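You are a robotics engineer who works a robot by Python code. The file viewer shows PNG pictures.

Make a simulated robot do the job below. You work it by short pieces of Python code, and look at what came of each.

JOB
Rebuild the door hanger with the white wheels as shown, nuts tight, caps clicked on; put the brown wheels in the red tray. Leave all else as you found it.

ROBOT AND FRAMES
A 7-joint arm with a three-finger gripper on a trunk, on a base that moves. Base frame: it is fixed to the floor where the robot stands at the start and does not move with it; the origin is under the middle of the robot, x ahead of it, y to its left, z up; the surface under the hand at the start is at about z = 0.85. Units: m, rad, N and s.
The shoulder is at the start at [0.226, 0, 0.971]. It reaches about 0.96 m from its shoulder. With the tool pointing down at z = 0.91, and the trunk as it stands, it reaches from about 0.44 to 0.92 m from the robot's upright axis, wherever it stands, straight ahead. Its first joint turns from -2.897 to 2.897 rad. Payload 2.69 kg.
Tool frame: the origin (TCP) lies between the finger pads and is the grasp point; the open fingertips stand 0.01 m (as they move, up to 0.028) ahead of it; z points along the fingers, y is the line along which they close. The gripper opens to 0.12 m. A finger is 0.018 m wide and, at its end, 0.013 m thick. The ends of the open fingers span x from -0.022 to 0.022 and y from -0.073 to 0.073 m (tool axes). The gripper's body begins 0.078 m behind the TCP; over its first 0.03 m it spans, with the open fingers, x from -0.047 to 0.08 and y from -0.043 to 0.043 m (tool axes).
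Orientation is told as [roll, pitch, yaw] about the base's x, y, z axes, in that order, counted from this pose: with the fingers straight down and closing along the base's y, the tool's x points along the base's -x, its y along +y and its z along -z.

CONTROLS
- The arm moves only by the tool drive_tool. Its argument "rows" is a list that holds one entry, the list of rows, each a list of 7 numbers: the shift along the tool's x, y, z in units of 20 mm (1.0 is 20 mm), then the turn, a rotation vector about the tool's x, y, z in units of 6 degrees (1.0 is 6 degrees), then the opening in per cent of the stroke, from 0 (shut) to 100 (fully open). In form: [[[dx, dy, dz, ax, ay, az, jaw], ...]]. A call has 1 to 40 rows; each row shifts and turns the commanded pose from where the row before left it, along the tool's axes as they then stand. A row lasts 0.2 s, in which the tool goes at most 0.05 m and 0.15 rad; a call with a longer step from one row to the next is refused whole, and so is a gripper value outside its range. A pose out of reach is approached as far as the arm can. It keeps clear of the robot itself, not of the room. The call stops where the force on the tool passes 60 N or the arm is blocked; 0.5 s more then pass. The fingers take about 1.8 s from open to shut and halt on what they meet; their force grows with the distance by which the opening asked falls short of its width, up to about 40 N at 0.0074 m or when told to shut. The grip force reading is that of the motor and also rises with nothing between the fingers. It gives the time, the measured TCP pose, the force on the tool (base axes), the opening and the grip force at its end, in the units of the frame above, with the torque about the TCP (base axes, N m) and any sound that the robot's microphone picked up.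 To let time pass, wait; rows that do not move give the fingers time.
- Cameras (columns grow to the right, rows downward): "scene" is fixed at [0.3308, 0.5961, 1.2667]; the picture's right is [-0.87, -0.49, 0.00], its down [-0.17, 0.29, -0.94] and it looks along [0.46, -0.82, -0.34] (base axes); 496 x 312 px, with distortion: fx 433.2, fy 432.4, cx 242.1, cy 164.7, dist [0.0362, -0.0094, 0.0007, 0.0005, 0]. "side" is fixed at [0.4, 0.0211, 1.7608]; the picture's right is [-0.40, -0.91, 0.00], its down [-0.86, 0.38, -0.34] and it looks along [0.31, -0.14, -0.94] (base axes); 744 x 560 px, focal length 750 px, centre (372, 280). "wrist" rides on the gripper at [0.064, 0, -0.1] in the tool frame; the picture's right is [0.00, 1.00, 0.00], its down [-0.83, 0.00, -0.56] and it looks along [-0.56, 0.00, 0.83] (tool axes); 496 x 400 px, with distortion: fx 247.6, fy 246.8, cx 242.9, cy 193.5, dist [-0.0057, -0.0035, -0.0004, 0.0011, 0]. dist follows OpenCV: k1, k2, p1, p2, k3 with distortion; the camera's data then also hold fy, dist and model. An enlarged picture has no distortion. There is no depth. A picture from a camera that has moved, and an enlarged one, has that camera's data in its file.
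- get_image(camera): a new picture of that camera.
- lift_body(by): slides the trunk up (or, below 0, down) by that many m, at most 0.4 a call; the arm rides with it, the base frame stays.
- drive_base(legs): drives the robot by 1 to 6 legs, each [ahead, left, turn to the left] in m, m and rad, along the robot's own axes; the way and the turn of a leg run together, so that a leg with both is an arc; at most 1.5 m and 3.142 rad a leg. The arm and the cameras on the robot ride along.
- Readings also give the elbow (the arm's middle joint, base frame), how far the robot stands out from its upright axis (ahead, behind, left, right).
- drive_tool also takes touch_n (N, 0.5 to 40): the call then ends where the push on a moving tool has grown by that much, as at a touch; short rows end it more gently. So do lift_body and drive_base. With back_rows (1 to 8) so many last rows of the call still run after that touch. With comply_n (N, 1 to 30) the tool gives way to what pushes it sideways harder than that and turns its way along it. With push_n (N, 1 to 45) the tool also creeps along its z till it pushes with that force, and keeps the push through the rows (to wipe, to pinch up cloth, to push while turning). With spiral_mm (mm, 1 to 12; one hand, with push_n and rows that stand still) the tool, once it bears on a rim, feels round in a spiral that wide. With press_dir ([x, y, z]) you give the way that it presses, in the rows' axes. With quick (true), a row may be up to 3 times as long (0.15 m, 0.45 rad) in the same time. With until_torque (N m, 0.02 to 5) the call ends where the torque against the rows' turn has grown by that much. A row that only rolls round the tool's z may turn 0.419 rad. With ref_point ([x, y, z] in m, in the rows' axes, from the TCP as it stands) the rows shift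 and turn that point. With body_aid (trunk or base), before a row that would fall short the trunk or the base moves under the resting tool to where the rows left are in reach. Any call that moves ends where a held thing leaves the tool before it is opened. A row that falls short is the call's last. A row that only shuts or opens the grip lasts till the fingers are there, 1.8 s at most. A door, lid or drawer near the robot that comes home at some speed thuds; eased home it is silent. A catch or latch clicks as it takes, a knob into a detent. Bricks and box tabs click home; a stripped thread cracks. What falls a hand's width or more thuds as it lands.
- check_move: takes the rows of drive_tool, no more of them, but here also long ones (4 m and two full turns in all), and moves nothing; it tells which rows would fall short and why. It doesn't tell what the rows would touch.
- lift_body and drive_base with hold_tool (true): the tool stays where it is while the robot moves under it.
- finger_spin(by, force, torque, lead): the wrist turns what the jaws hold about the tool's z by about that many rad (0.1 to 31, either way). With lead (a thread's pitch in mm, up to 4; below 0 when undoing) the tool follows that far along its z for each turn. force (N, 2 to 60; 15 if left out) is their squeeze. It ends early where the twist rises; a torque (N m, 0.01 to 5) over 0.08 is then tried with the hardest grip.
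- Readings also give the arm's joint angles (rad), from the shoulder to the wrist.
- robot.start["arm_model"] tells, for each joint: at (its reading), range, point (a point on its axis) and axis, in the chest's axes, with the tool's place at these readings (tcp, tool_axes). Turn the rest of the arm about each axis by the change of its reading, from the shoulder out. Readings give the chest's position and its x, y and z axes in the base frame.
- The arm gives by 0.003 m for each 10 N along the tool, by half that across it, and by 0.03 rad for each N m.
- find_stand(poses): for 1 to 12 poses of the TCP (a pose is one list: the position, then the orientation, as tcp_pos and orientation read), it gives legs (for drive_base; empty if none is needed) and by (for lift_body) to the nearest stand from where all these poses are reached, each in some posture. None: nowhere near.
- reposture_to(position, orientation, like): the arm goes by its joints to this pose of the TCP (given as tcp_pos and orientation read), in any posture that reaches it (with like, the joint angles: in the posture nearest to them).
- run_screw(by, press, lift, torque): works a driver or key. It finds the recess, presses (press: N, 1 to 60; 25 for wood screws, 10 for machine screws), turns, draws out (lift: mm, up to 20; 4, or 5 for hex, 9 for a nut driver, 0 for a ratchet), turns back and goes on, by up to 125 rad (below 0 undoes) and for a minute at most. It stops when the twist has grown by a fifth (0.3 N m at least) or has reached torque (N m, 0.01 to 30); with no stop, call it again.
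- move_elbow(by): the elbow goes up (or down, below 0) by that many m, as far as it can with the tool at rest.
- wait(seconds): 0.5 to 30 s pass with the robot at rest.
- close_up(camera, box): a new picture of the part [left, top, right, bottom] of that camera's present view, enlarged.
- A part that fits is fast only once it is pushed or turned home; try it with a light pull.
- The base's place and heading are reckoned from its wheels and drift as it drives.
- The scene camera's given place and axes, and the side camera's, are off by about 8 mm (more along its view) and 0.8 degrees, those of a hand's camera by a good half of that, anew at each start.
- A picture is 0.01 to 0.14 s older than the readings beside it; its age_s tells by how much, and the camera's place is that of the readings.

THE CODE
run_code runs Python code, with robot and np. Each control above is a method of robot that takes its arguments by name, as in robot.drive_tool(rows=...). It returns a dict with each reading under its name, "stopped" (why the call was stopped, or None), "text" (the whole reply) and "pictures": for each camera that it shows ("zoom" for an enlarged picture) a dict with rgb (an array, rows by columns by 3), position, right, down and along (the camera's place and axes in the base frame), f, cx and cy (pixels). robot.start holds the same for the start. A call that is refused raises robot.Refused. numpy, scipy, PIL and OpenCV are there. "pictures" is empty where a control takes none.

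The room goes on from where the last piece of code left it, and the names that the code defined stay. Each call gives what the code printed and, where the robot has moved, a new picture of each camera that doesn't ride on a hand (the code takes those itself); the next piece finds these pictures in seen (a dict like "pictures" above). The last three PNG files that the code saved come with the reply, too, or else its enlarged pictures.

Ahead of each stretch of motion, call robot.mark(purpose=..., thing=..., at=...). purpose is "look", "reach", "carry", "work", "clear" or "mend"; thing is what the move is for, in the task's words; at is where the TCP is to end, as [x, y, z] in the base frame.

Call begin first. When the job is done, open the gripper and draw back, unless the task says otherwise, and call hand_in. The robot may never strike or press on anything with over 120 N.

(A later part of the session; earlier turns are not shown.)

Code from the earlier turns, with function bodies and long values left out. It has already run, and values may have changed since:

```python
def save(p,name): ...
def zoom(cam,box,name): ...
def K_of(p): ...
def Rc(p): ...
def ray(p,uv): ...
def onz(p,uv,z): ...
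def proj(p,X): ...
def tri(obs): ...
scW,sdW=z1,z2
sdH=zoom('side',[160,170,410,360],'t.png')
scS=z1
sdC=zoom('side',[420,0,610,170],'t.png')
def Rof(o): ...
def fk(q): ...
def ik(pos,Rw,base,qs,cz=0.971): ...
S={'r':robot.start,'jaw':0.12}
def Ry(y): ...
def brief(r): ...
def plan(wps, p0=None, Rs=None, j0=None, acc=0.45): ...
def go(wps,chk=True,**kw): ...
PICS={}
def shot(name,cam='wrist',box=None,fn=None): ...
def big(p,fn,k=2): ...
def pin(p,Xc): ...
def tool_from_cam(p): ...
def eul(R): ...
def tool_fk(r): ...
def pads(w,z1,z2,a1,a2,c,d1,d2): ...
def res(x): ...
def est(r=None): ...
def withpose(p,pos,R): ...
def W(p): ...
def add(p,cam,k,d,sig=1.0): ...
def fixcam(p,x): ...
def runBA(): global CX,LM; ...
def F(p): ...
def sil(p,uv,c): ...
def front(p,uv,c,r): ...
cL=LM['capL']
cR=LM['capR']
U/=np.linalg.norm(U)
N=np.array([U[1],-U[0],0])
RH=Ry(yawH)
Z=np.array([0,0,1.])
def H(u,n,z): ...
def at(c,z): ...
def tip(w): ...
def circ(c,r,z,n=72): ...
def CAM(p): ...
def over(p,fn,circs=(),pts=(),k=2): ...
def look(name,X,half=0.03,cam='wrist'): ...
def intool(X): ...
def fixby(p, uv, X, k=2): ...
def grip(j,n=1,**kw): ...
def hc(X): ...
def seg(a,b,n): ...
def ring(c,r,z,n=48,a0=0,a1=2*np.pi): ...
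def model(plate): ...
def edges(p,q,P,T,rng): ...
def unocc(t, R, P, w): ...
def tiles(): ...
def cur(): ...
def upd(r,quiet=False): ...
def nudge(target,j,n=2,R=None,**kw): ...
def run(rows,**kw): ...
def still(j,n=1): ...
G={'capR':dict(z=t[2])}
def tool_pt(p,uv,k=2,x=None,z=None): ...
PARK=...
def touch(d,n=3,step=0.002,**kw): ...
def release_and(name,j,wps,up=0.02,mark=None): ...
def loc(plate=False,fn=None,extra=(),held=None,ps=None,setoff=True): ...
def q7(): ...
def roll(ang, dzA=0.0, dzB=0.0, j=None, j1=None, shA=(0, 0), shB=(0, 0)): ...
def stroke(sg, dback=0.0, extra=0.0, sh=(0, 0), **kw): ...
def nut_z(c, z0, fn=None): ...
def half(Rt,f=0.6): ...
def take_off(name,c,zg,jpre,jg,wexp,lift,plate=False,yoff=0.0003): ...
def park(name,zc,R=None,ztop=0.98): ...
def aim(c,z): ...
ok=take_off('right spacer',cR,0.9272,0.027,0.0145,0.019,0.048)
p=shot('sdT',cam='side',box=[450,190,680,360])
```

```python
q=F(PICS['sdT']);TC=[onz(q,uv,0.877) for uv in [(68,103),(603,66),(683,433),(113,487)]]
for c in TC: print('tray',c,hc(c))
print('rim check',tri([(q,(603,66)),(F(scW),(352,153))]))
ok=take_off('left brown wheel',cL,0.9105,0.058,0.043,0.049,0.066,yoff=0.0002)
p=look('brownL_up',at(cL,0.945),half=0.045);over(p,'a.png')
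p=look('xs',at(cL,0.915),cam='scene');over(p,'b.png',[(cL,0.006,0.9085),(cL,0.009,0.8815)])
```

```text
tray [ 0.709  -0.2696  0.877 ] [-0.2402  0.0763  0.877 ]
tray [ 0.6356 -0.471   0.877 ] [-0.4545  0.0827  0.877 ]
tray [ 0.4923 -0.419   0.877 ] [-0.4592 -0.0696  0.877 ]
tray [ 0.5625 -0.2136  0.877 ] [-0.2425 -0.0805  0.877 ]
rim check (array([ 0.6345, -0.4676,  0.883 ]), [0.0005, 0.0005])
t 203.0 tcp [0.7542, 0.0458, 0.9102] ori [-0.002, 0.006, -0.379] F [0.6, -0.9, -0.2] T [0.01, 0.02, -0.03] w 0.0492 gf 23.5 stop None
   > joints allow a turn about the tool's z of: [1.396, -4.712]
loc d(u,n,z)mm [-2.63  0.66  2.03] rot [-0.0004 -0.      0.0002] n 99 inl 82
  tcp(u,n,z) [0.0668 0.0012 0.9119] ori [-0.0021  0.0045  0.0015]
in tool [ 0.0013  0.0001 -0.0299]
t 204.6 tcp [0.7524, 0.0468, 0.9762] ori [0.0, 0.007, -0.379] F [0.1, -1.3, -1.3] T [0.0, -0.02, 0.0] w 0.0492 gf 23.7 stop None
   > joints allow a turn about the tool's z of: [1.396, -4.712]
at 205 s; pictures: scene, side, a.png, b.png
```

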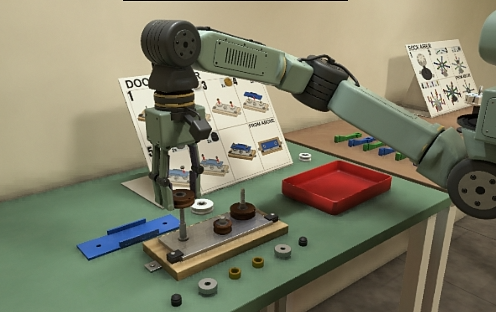

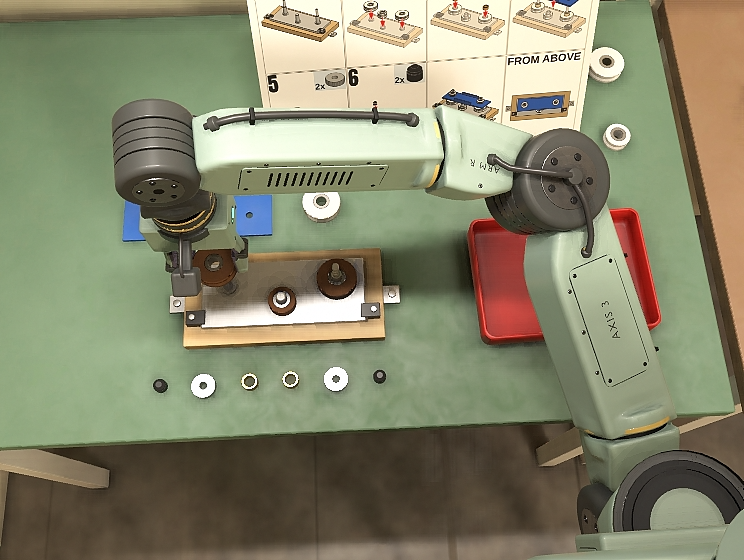

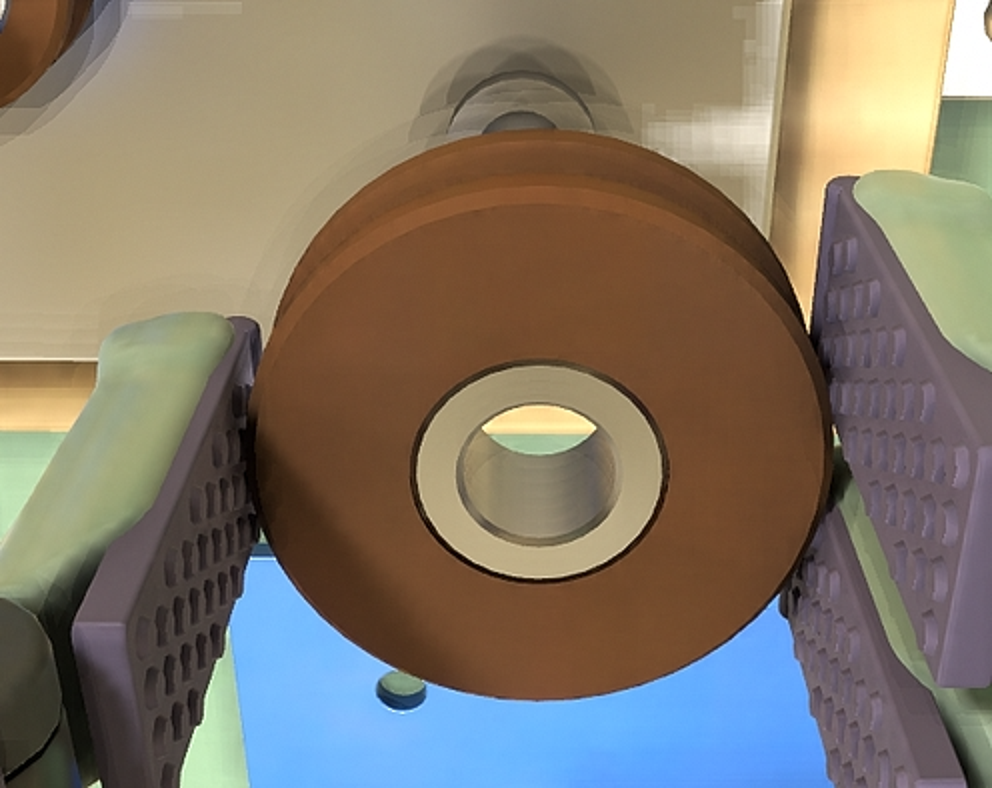

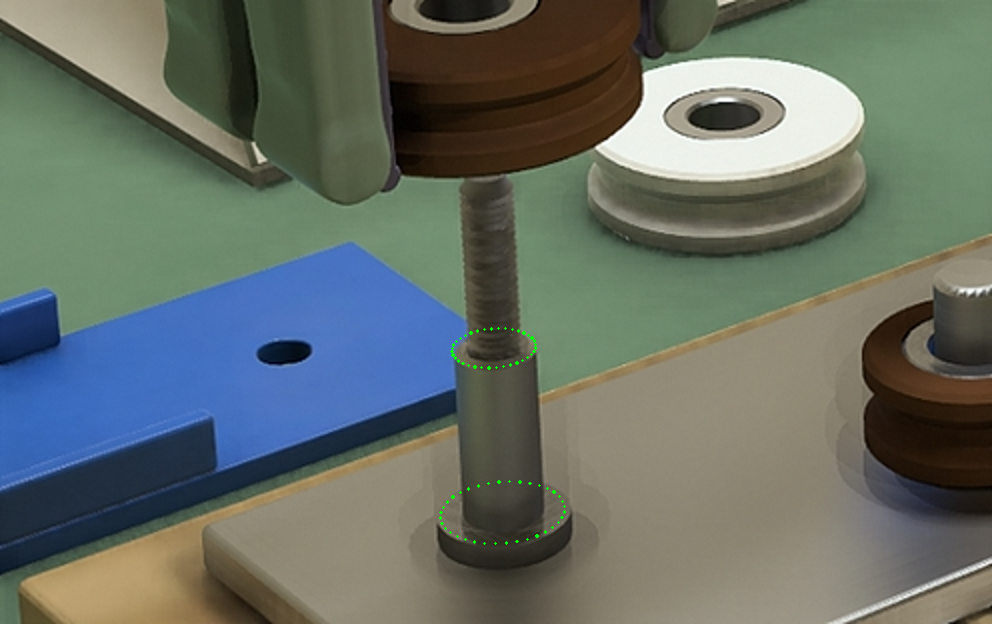

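```python
PARK['brownL']=H(-0.39,0.025,0);PARK['brownR']=H(-0.305,0.025,0);PARK['brownM']=H(-0.345,-0.034,0)
def totray(name,zc):
    c=PARK[name];t,_=cur()
    robot.mark(purpose='carry',thing=name+' (brown wheel) into the red tray',at=at(c,zc).tolist())
    go([dict(p=at(t,0.992),b=0.012),dict(p=at(c,0.985),R=half(RH),b=0.06),dict(p=at(c,zc+0.009))]);print(S['chk'])
    r=touch(0.02,2.5);assert r['stopped']
totray('brownL',0.884)
print(S['r']['joint angles'],S['r']['elbow'])
whF=onz(F(sdW),(301,101),0.866);whS=onz(F(sdW),(354,439),0.866);whN=onz(F(sdH),(479,92),0.866);print(whF,hc(whF),whS,hc(whS),whN,LM['whN'],LM['whS'])
A=LM['shL'];B=LM['shR'];C=tri([(F(scS),(380,116)),(F(sdC),(603,162))]);print(C)
p1=shot('shs',cam='scene',box=[215,55,305,175],fn='a.png');p2=shot('shd',cam='side',box=[520,0,644,160],fn='b.png')
shot('wt',box=[0,130,300,372],fn='c.png');
```

```text
t 208.3 tcp [0.6045, -0.3904, 0.8961] ori [0.0, -0.004, -0.377] F [-0.4, -0.1, 0.5] T [-0.03, 0.02, -0.01] w 0.0492 gf 23.2 stop None
   > joints allow a turn about the tool's z of: [1.222, -4.189]
every row is in reach
t 210.1 tcp [0.6037, -0.3912, 0.8862] ori [0.0, -0.003, -0.377] F [0.4, -0.2, 0.4] T [-0.05, -0.01, -0.03] w 0.0492 gf 23.0 stop stopped in row 7: the force on the tool changed by as much as was asked; the commanded pose now lies on the row's line, as far along as the tool got
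   > joints allow a turn about the tool's z of: [1.396, -4.189]
   > stopped in row 7: the force on the tool changed by as much as was asked; the commanded pose now lies on the row's line, as far along as the tool got
[1.253, 1.763, -1.201, 2.274, 1.955, -1.717, 1.103] [0.3161, -0.5997, 1.0526]
[ 0.8513 -0.558   0.866 ] [-0.4555  0.3153  0.866 ] [ 0.7443 -0.5127  0.866 ] [-0.453   0.1992  0.866 ] [ 0.8175 -0.1076  0.866 ] [ 0.8183 -0.1079  0.8642] [ 0.7441 -0.5125  0.8666]
(array([ 0.8302, -0.4751,  0.9696]), [0.0038, 0.0038])
at 210 s; pictures: scene, side, a.png, b.png, c.png
```

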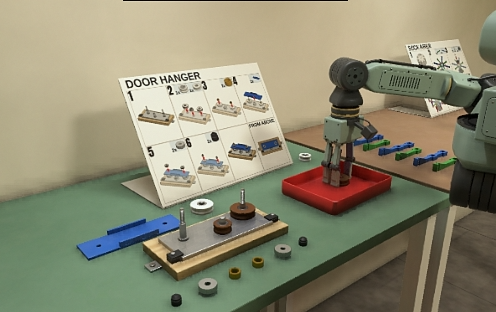

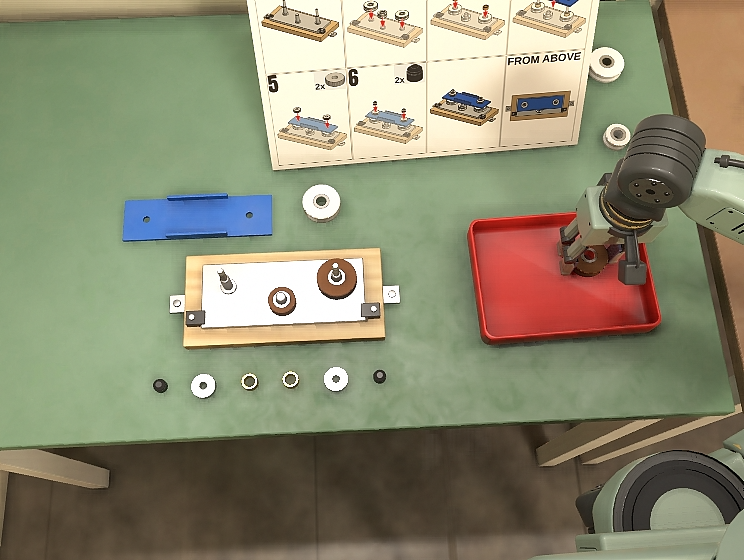

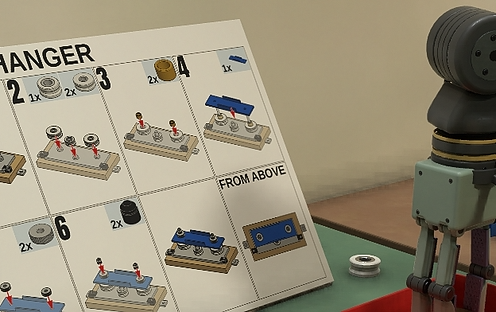

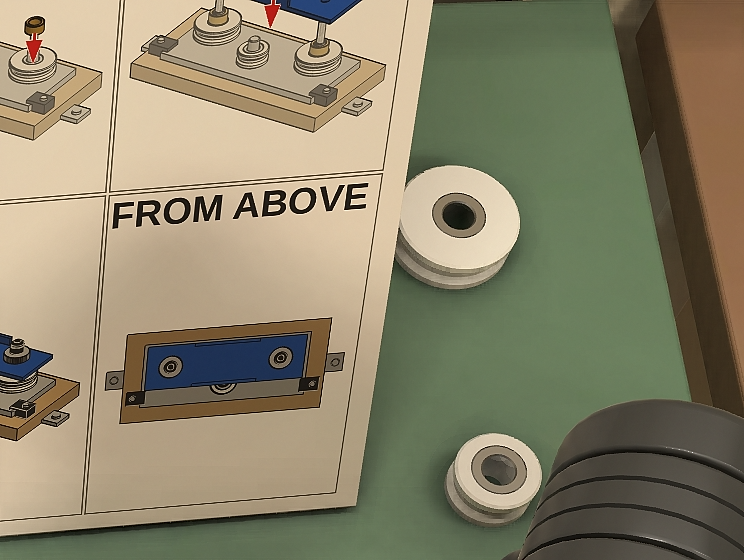

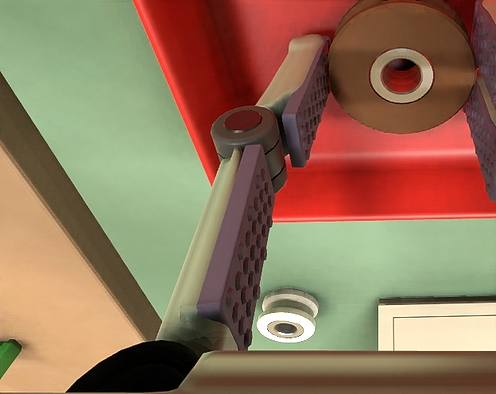

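```python
r=release_and('brownL',0.060,lambda t:[dict(p=at(t,0.945),b=0.025),dict(p=H(-0.466,0.16,0.955),R=RH,j=0.066,b=0.06),dict(p=at(whF,0.94)-U*0.003,j=0.068,b=0.012,v=0.18),dict(p=at(whF,0.922)-U*0.002,v=0.08)],mark=dict(purpose='reach',thing='far white wheel',at=at(whF,0.879).tolist()))
print(S['chk'],r['joint angles'],r['elbow'])
p=look('x',at(whF,0.866),half=0.045);over(p,'a.png',[(whF,0.0245,0.865),(whF,0.01,0.866)]);print(intool(whF))
p=shot('xs',cam='scene',box=[230,40,350,175],fn='b.png');p=shot('xw');over(p,'c.png')
```

```text
t 210.6 tcp [0.6056, -0.3897, 0.8852] ori [0.0, -0.003, -0.377] F [-0.4, -0.1, 0.4] T [0.01, -0.01, 0.02] w 0.0602 gf 0.0 stop None
   > mean force: [0.19, 0.17, -0.12]
   > joints allow a turn about the tool's z of: [1.396, -4.189]
t 213.6 tcp [0.8484, -0.5611, 0.9213] ori [-0.004, 0.006, -0.381] F [0.1, -0.8, 0.6] T [0.03, -0.01, -0.02] w 0.0673 gf 0.1 stop None
   > joints allow a turn about the tool's z of: [2.618, -3.316]
every row is in reach [0.695, 1.829, -1.452, 1.04, 1.74, -1.806, 0.4] [0.5005, -0.5344, 1.0679]
[-0.0015  0.0039  0.0551]
at 214 s; pictures: scene, side, a.png, b.png, c.png
```

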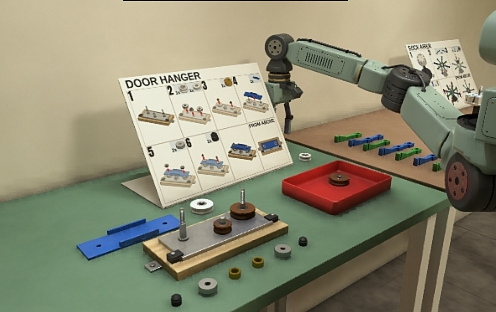

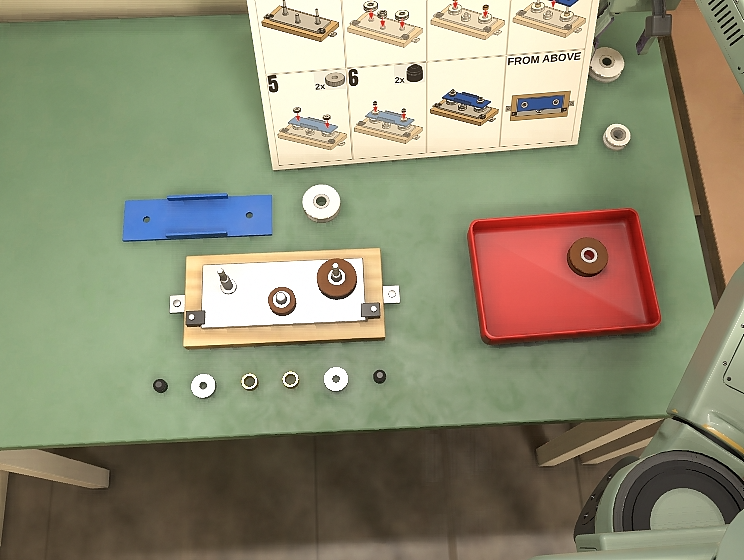

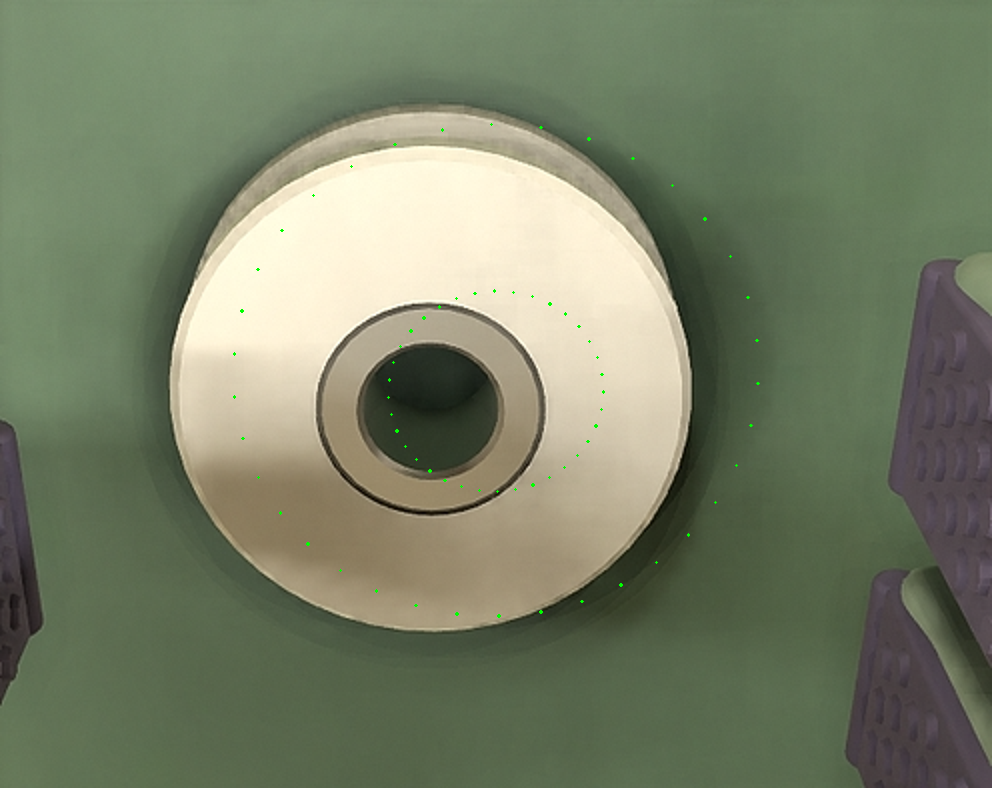

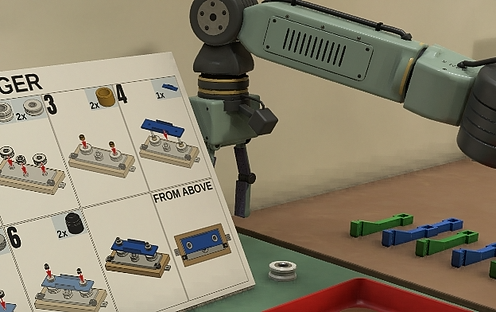

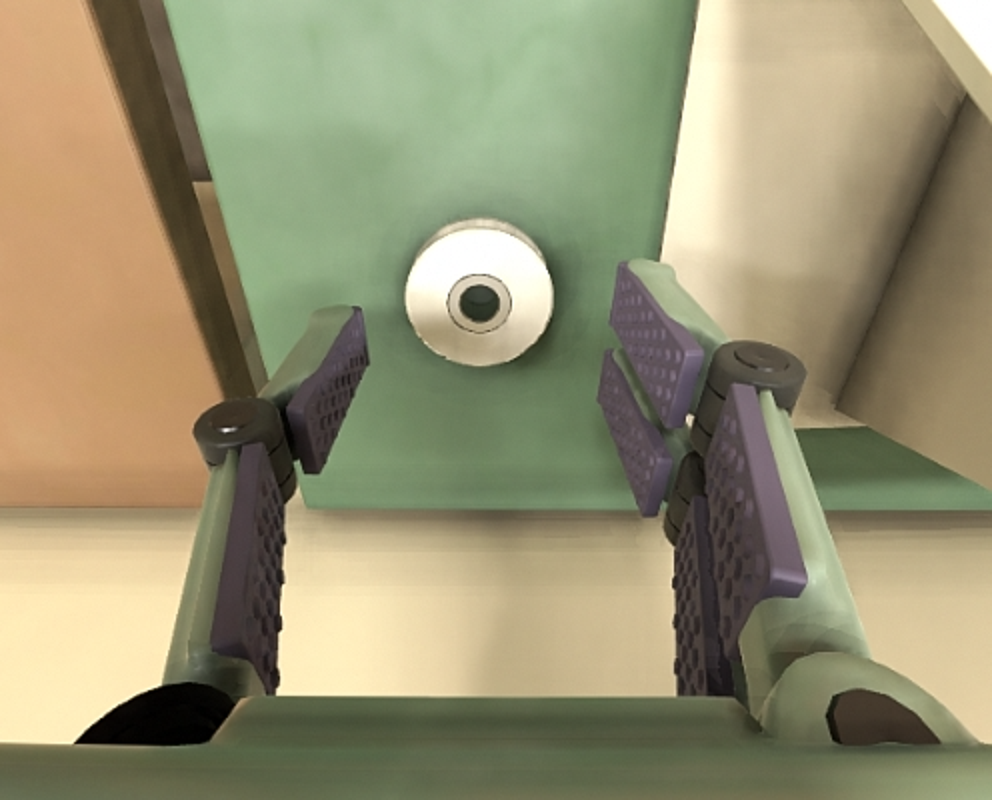

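```python
def pick_table(name,c,zg,jpre,jg,wexp,R=None):
    robot.mark(purpose='reach',thing=name,at=at(c,zg).tolist())
    rows,_=plan([dict(p=at(c,zg),R=half(RH if R is None else R),j=jpre,v=0.06)])
    r=run(rows+still(jg))
    return abs(r['width']-wexp)<0.002 and np.linalg.norm(r['contact_force'])<8
c=onz(W(PICS['x']),(215,205.5),0.866);print(c,intool(c))
ok=pick_table('far white wheel',c,0.8812,0.058,0.042,0.049);print(ok)
p=look('whF_held',at(c,0.866),half=0.045);over(p,'a.png',[(c,0.0245,0.865),(c,0.0106,0.866)])
```

```text
[ 0.8505 -0.5644  0.866 ] [-0.0032 -0.0022  0.0551]
t 215.8 tcp [0.8509, -0.5645, 0.8822] ori [0.004, 0.001, -0.379] F [0.0, -0.5, -1.1] T [0.01, 0.01, -0.01] w 0.0492 gf 34.7 stop None
   > joints allow a turn about the tool's z of: [2.618, -3.316]
True
at 216 s; pictures: scene, side, a.png
```

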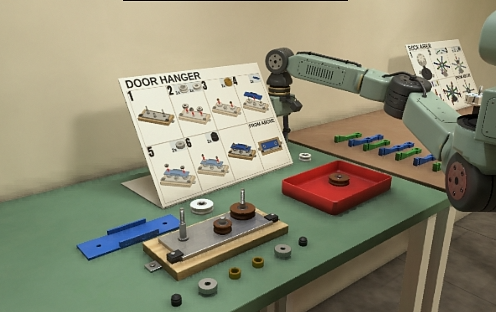

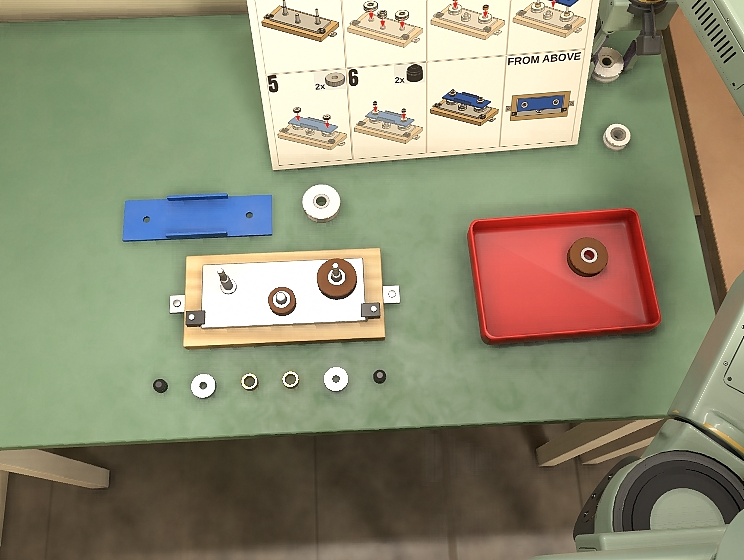

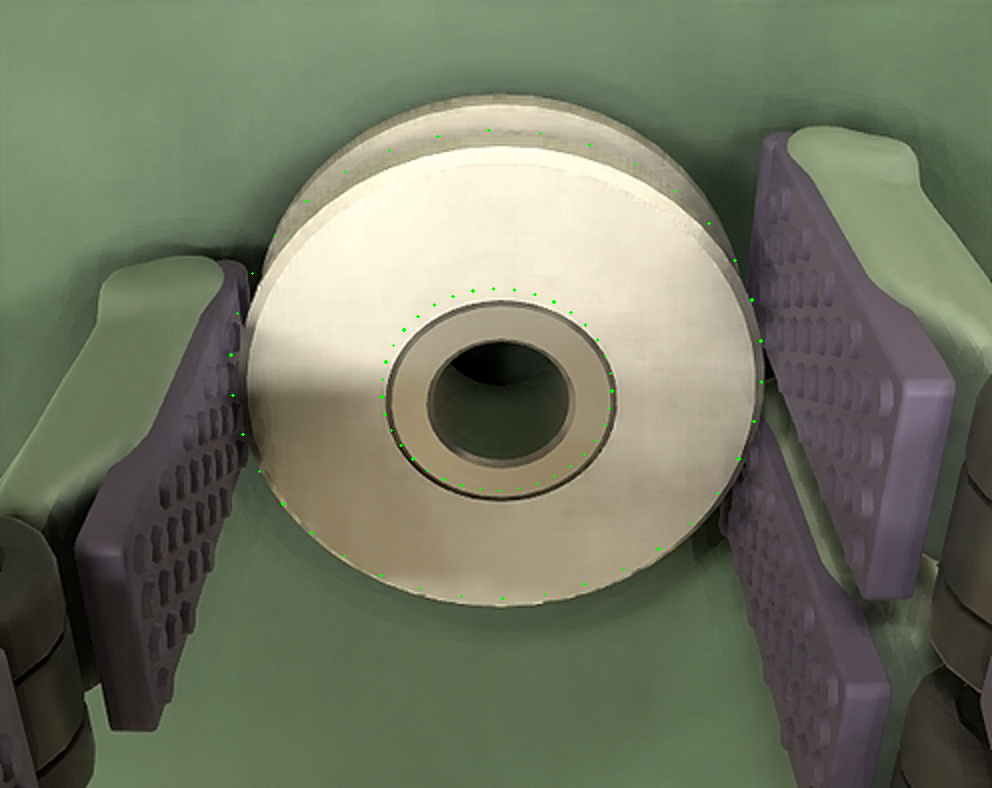

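```python
def ringfit(p,uvc,uvl,uvr,rad=None,z=None):
    # centre in tool frame of a level ring seen at uvc whose left/right rim is at uvl/uvr (2x px)
    def f(z): 
        a=tool_pt(p,uvl,z=z);b=tool_pt(p,uvr,z=z);return np.linalg.norm(a-b)/2
    if z is None:
        from scipy.optimize import brentq
        z=brentq(lambda z:f(z)-rad,-0.03,0.2)
    return tool_pt(p,uvc,z=z),f(z)
cb,rh=ringfit(PICS['brownL_up'],(540,475),(411,470),(669,470),z=0.0149);print(cb,rh)
held,_=ringfit(PICS['whF_held'],(500,404),(385,399),(616,399),rad=rh);print(held)
robot.mark(purpose='carry',thing='white wheel onto the left axle',at=at(cL,0.913).tolist())
t,R=cur()
tg=aim(cL,0.0)-RH@np.array([held[0],held[1],0])
r=go([dict(p=t+Z*0.045-U*0.003,b=0.03,v=0.12),dict(p=H(-0.462,0.08,0.96),R=RH,b=0.07),dict(p=at(tg,1.003),b=0.02,v=0.24),dict(p=at(tg,0.977),v=0.08)])
print(S['chk'])
loc(False,'c.png',held=(0.027,0.025))
print('stud in tool',intool(at(cL,0.9367)))
p=look('x',at(cL,0.955),half=0.045);t,R=cur();hw=t+R@held;over(p,'a.png',[(hw,rh,hw[2])])
p=look('xs',at(cL,0.935),cam='scene');over(p,'b.png',[(hw,0.0245,hw[2]-0.001),(hw,0.0245,hw[2]-0.015)])
```

```text
[0.0007 0.0004 0.0149] 0.010725773931283255
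[-0.0005  0.0003  0.0172]
t 220.7 tcp [0.7517, 0.0478, 0.9751] ori [-0.003, 0.0, -0.381] F [0.4, 0.3, -0.1] T [-0.01, 0.02, -0.03] w 0.0492 gf 34.6 stop None
   > joints allow a turn about the tool's z of: [1.396, -4.712]
every row is in reach
loc d(u,n,z)mm [-2.28  1.51  0.56] rot [-0.0005 -0.0002  0.0007] n 165 inl 124
  tcp(u,n,z) [0.068  0.0002 0.975 ] ori [-0.0038 -0.0001 -0.0004]
stud in tool [ 0.0002 -0.0009  0.0383]
at 221 s; pictures: scene, side, c.png, a.png, b.png
```

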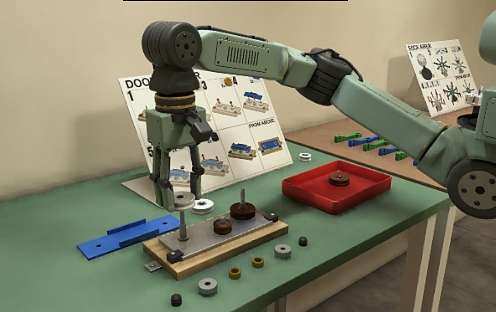

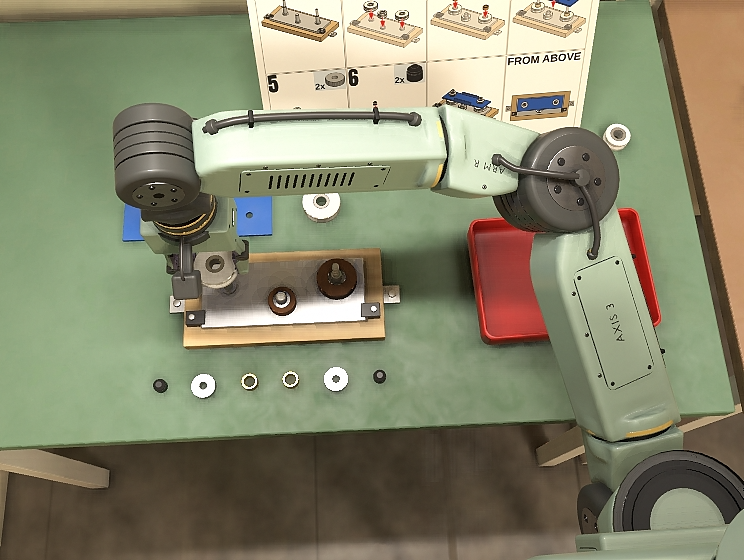

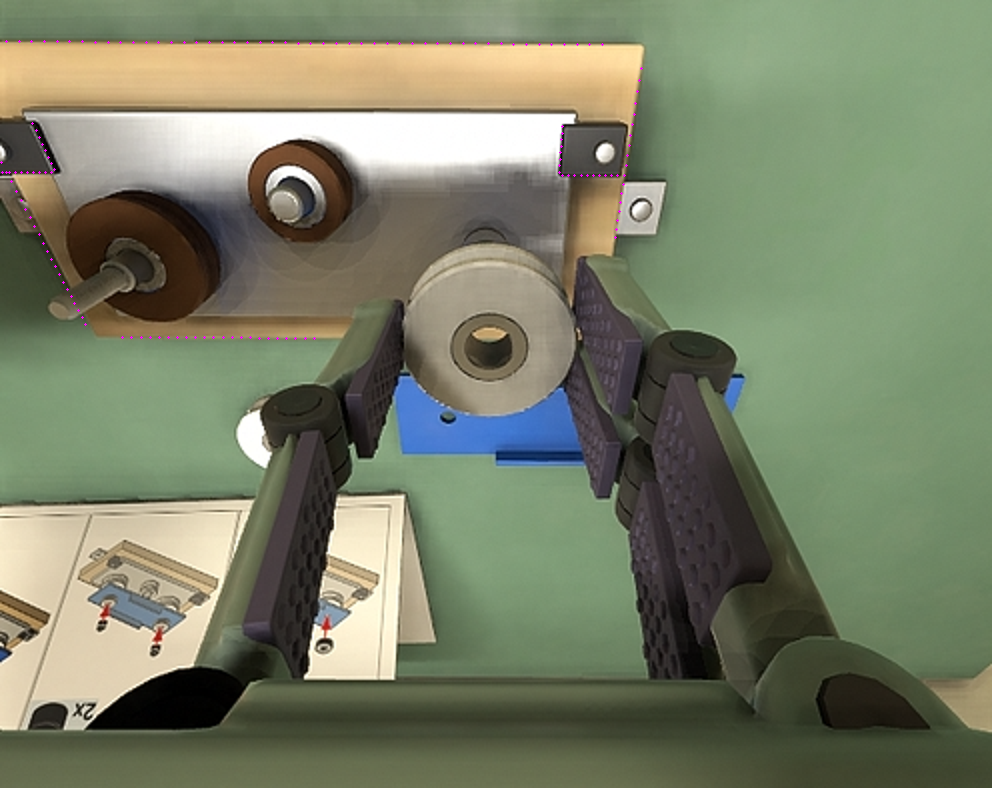

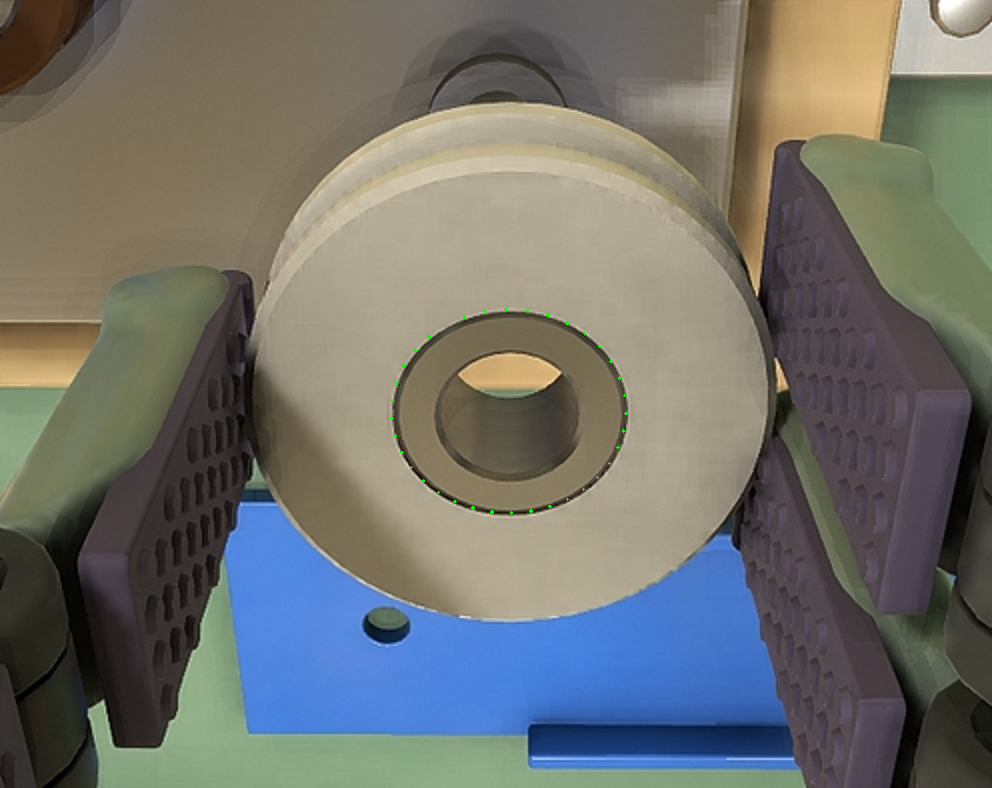

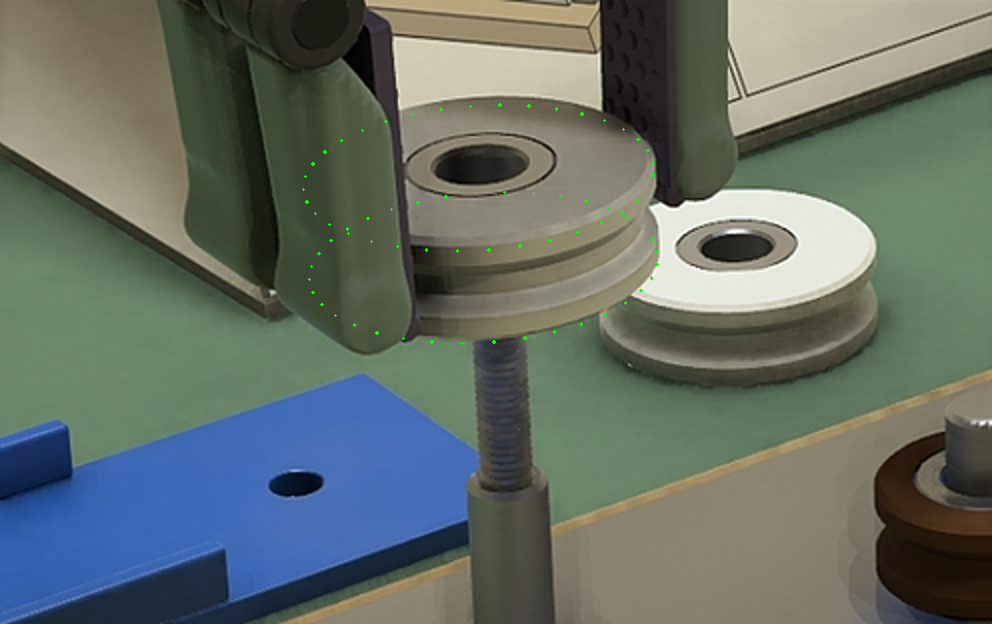

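```python
def over_axis(c,z,held,R=None):
    R=cur()[1] if R is None else R
    d=R@np.array([held[0],held[1],0.03]);return at(c,z)-np.array([d[0],d[1],0])
t,R=cur()
r=go([dict(p=over_axis(cL,0.969,held),R=half(RH),v=0.03,b=0.003),dict(p=over_axis(cL,0.946,held,RH),v=0.04)],touch_n=6)
loc(False,held=(0.027,0.025));t,R=cur();hw=t+R@held
print('bore-axis (u,n) mm',(hc(t+R@np.array([held[0],held[1],0.032]))-hc(cL))[:2]*1000)
p=look('x',at(cL,0.93),half=0.025);over(p,'a.png',[(hw,rh,hw[2]),(cL,0.003,0.9367)])
p=look('xs',at(cL,0.915),cam='scene');over(p,'b.png')
```

```text
t 222.3 tcp [0.7494, 0.046, 0.9458] ori [-0.003, 0.001, -0.378] F [-0.1, -0.7, -0.9] T [-0.02, -0.02, 0.0] w 0.0492 gf 35.0 stop None
   > joints allow a turn about the tool's z of: [1.396, -4.712]
loc d(u,n,z)mm [-1.29  1.85  0.41] rot [-0.0003 -0.0001 -0.0006] n 115 inl 95
  tcp(u,n,z) [ 0.0675 -0.0014  0.9459] ori [-0.0036  0.0004  0.0015]
bore-axis (u,n) mm [ 0.6856 -0.9492]
at 222 s; pictures: scene, side, a.png, b.png
```

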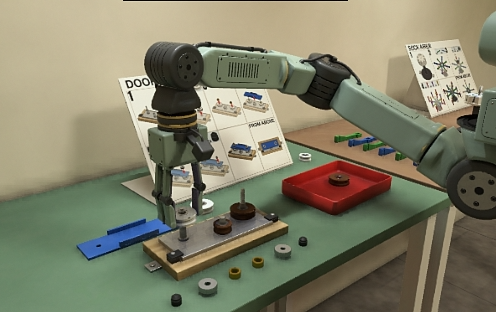

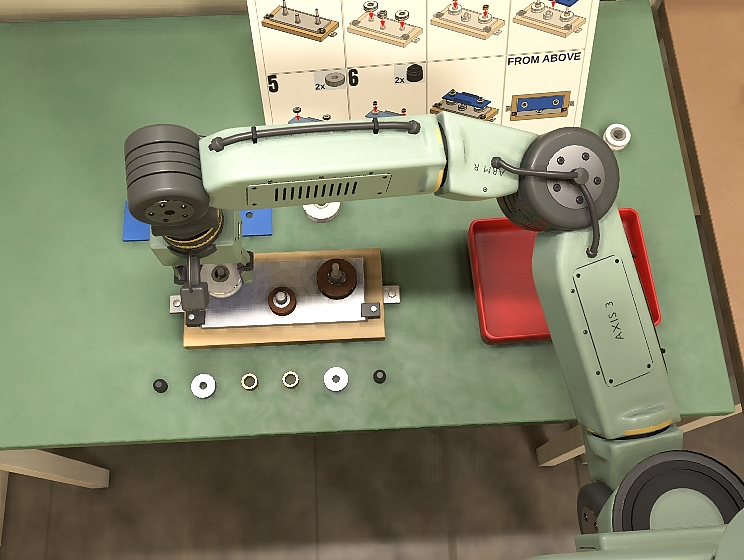

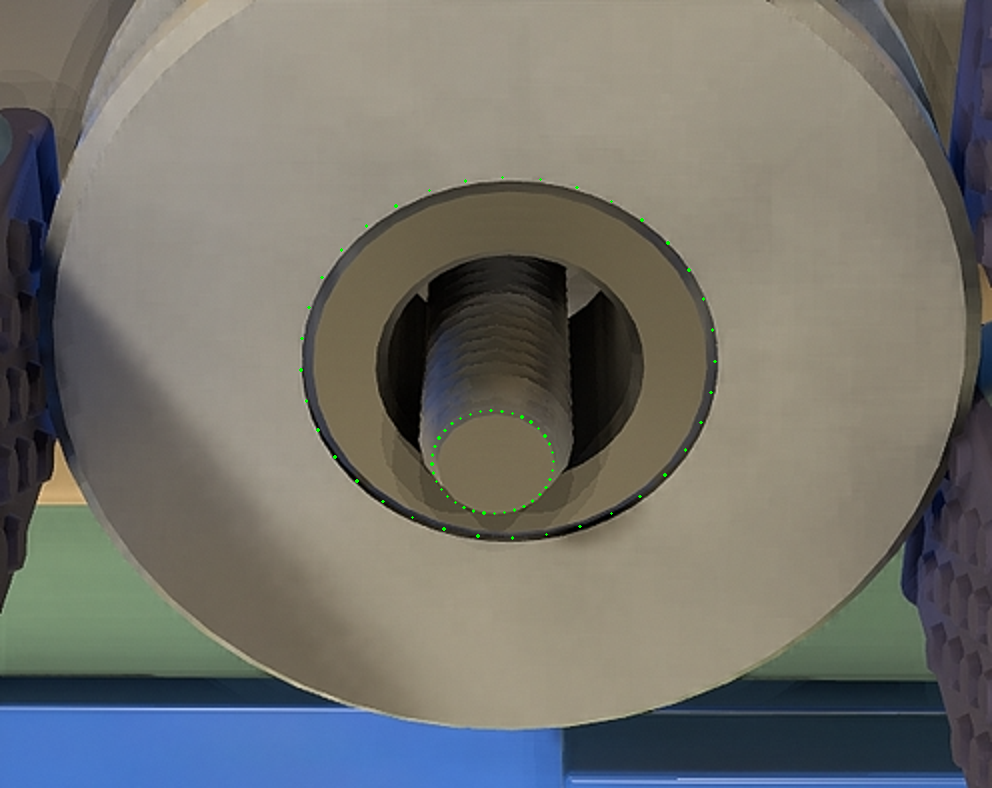

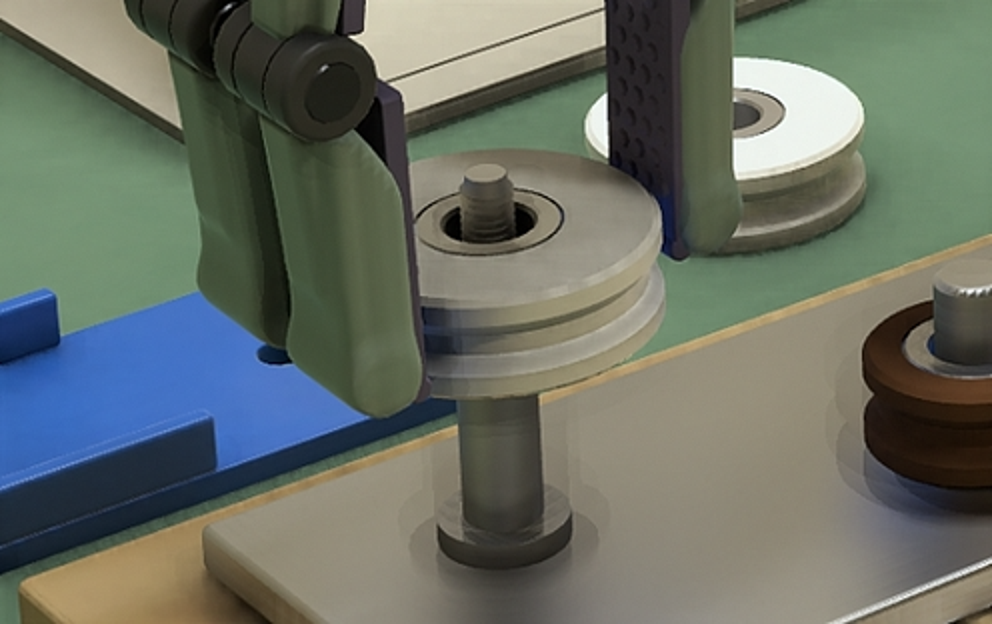

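```python
t,R=cur();d=-U*0.00055+N*0.0008
r=go([dict(p=t+d-Z*0.002,v=0.012),dict(p=t+d-Z*0.010,v=0.015),dict(p=t+d-Z*0.028,v=0.025),dict(p=t+d-Z*0.037,v=0.012)],touch_n=7)
p=look('xs',at(cL,0.90),cam='scene');over(p,'b.png',[(cL,0.0245,0.896),(cL,0.006,0.9085)])
```

```text
t 225.4 tcp [0.7524, 0.0457, 0.914] ori [0.003, -0.002, -0.378] F [0.5, 0.1, 1.3] T [0.04, 0.02, -0.01] w 0.0492 gf 34.7 stop stopped in row 12: the force on the tool changed by as much as was asked; the commanded pose now lies on the row's line, as far along as the tool got
   > joints allow a turn about the tool's z of: [1.396, -4.712]
   > stopped in row 12: the force on the tool changed by as much as was asked; the commanded pose now lies on the row's line, as far along as the tool got
at 225 s; pictures: scene, side, b.png
```

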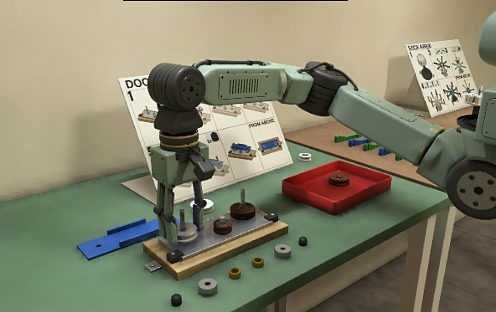

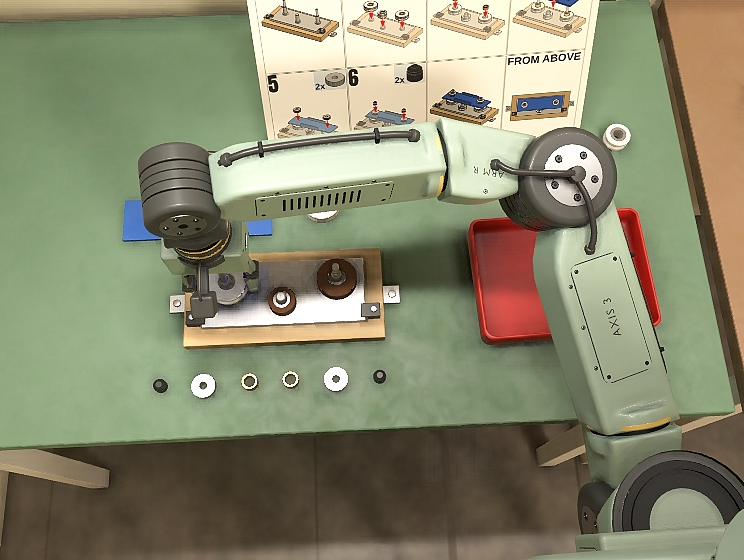

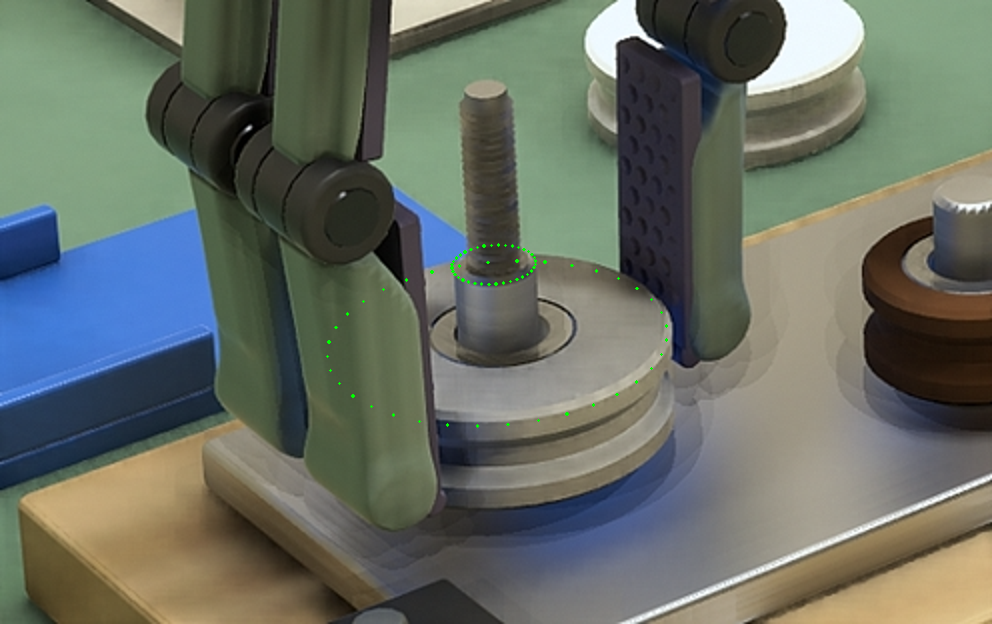

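```python
cM=H(0.0002,-0.0272,0.908)
r=release_and('left white wheel',0.060,lambda t:[dict(p=at(t,0.988),b=0.015),dict(p=aim(cM,0.985),R=RH,j=0.046,b=0.02),dict(p=aim(cM,0.945),v=0.1)],mark=dict(purpose='reach',thing='small brown wheel',at=at(cM,0.911).tolist()))
loc(False)
p=look('midpin',at(cM,0.9),half=0.03);over(p,'a.png',[(cM,0.0165,0.896),(cM,0.005,0.908)]);print(intool(cM))
p=look('midpins',at(cM,0.9),cam='scene');over(p,'b.png',[(cM,0.0165,0.896),(cM,0.005,0.908)])
```

```text
t 225.9 tcp [0.7488, 0.0442, 0.9114] ori [0.003, -0.002, -0.378] F [0.1, 0.0, 0.1] T [0.01, 0.01, 0.04] w 0.0604 gf 0.2 stop None
   > mean force: [0.4, 0.32, 0.54]
   > joints allow a turn about the tool's z of: [1.396, -4.712]
t 227.9 tcp [0.7017, -0.0077, 0.9443] ori [-0.006, -0.002, -0.381] F [-0.3, -0.7, 0.2] T [-0.02, -0.01, -0.02] w 0.0453 gf 0.0 stop None
   > joints allow a turn about the tool's z of: [1.222, -4.887]
loc d(u,n,z)mm [-1.52 -0.67  2.56] rot [0.0001 0.0001 0.0005] n 199 inl 115
  tcp(u,n,z) [-0.0009 -0.0283  0.9471] ori [-0.0057 -0.0007 -0.0006]
[-0.001   0.0013  0.0391]
at 228 s; pictures: scene, side, a.png, b.png
```

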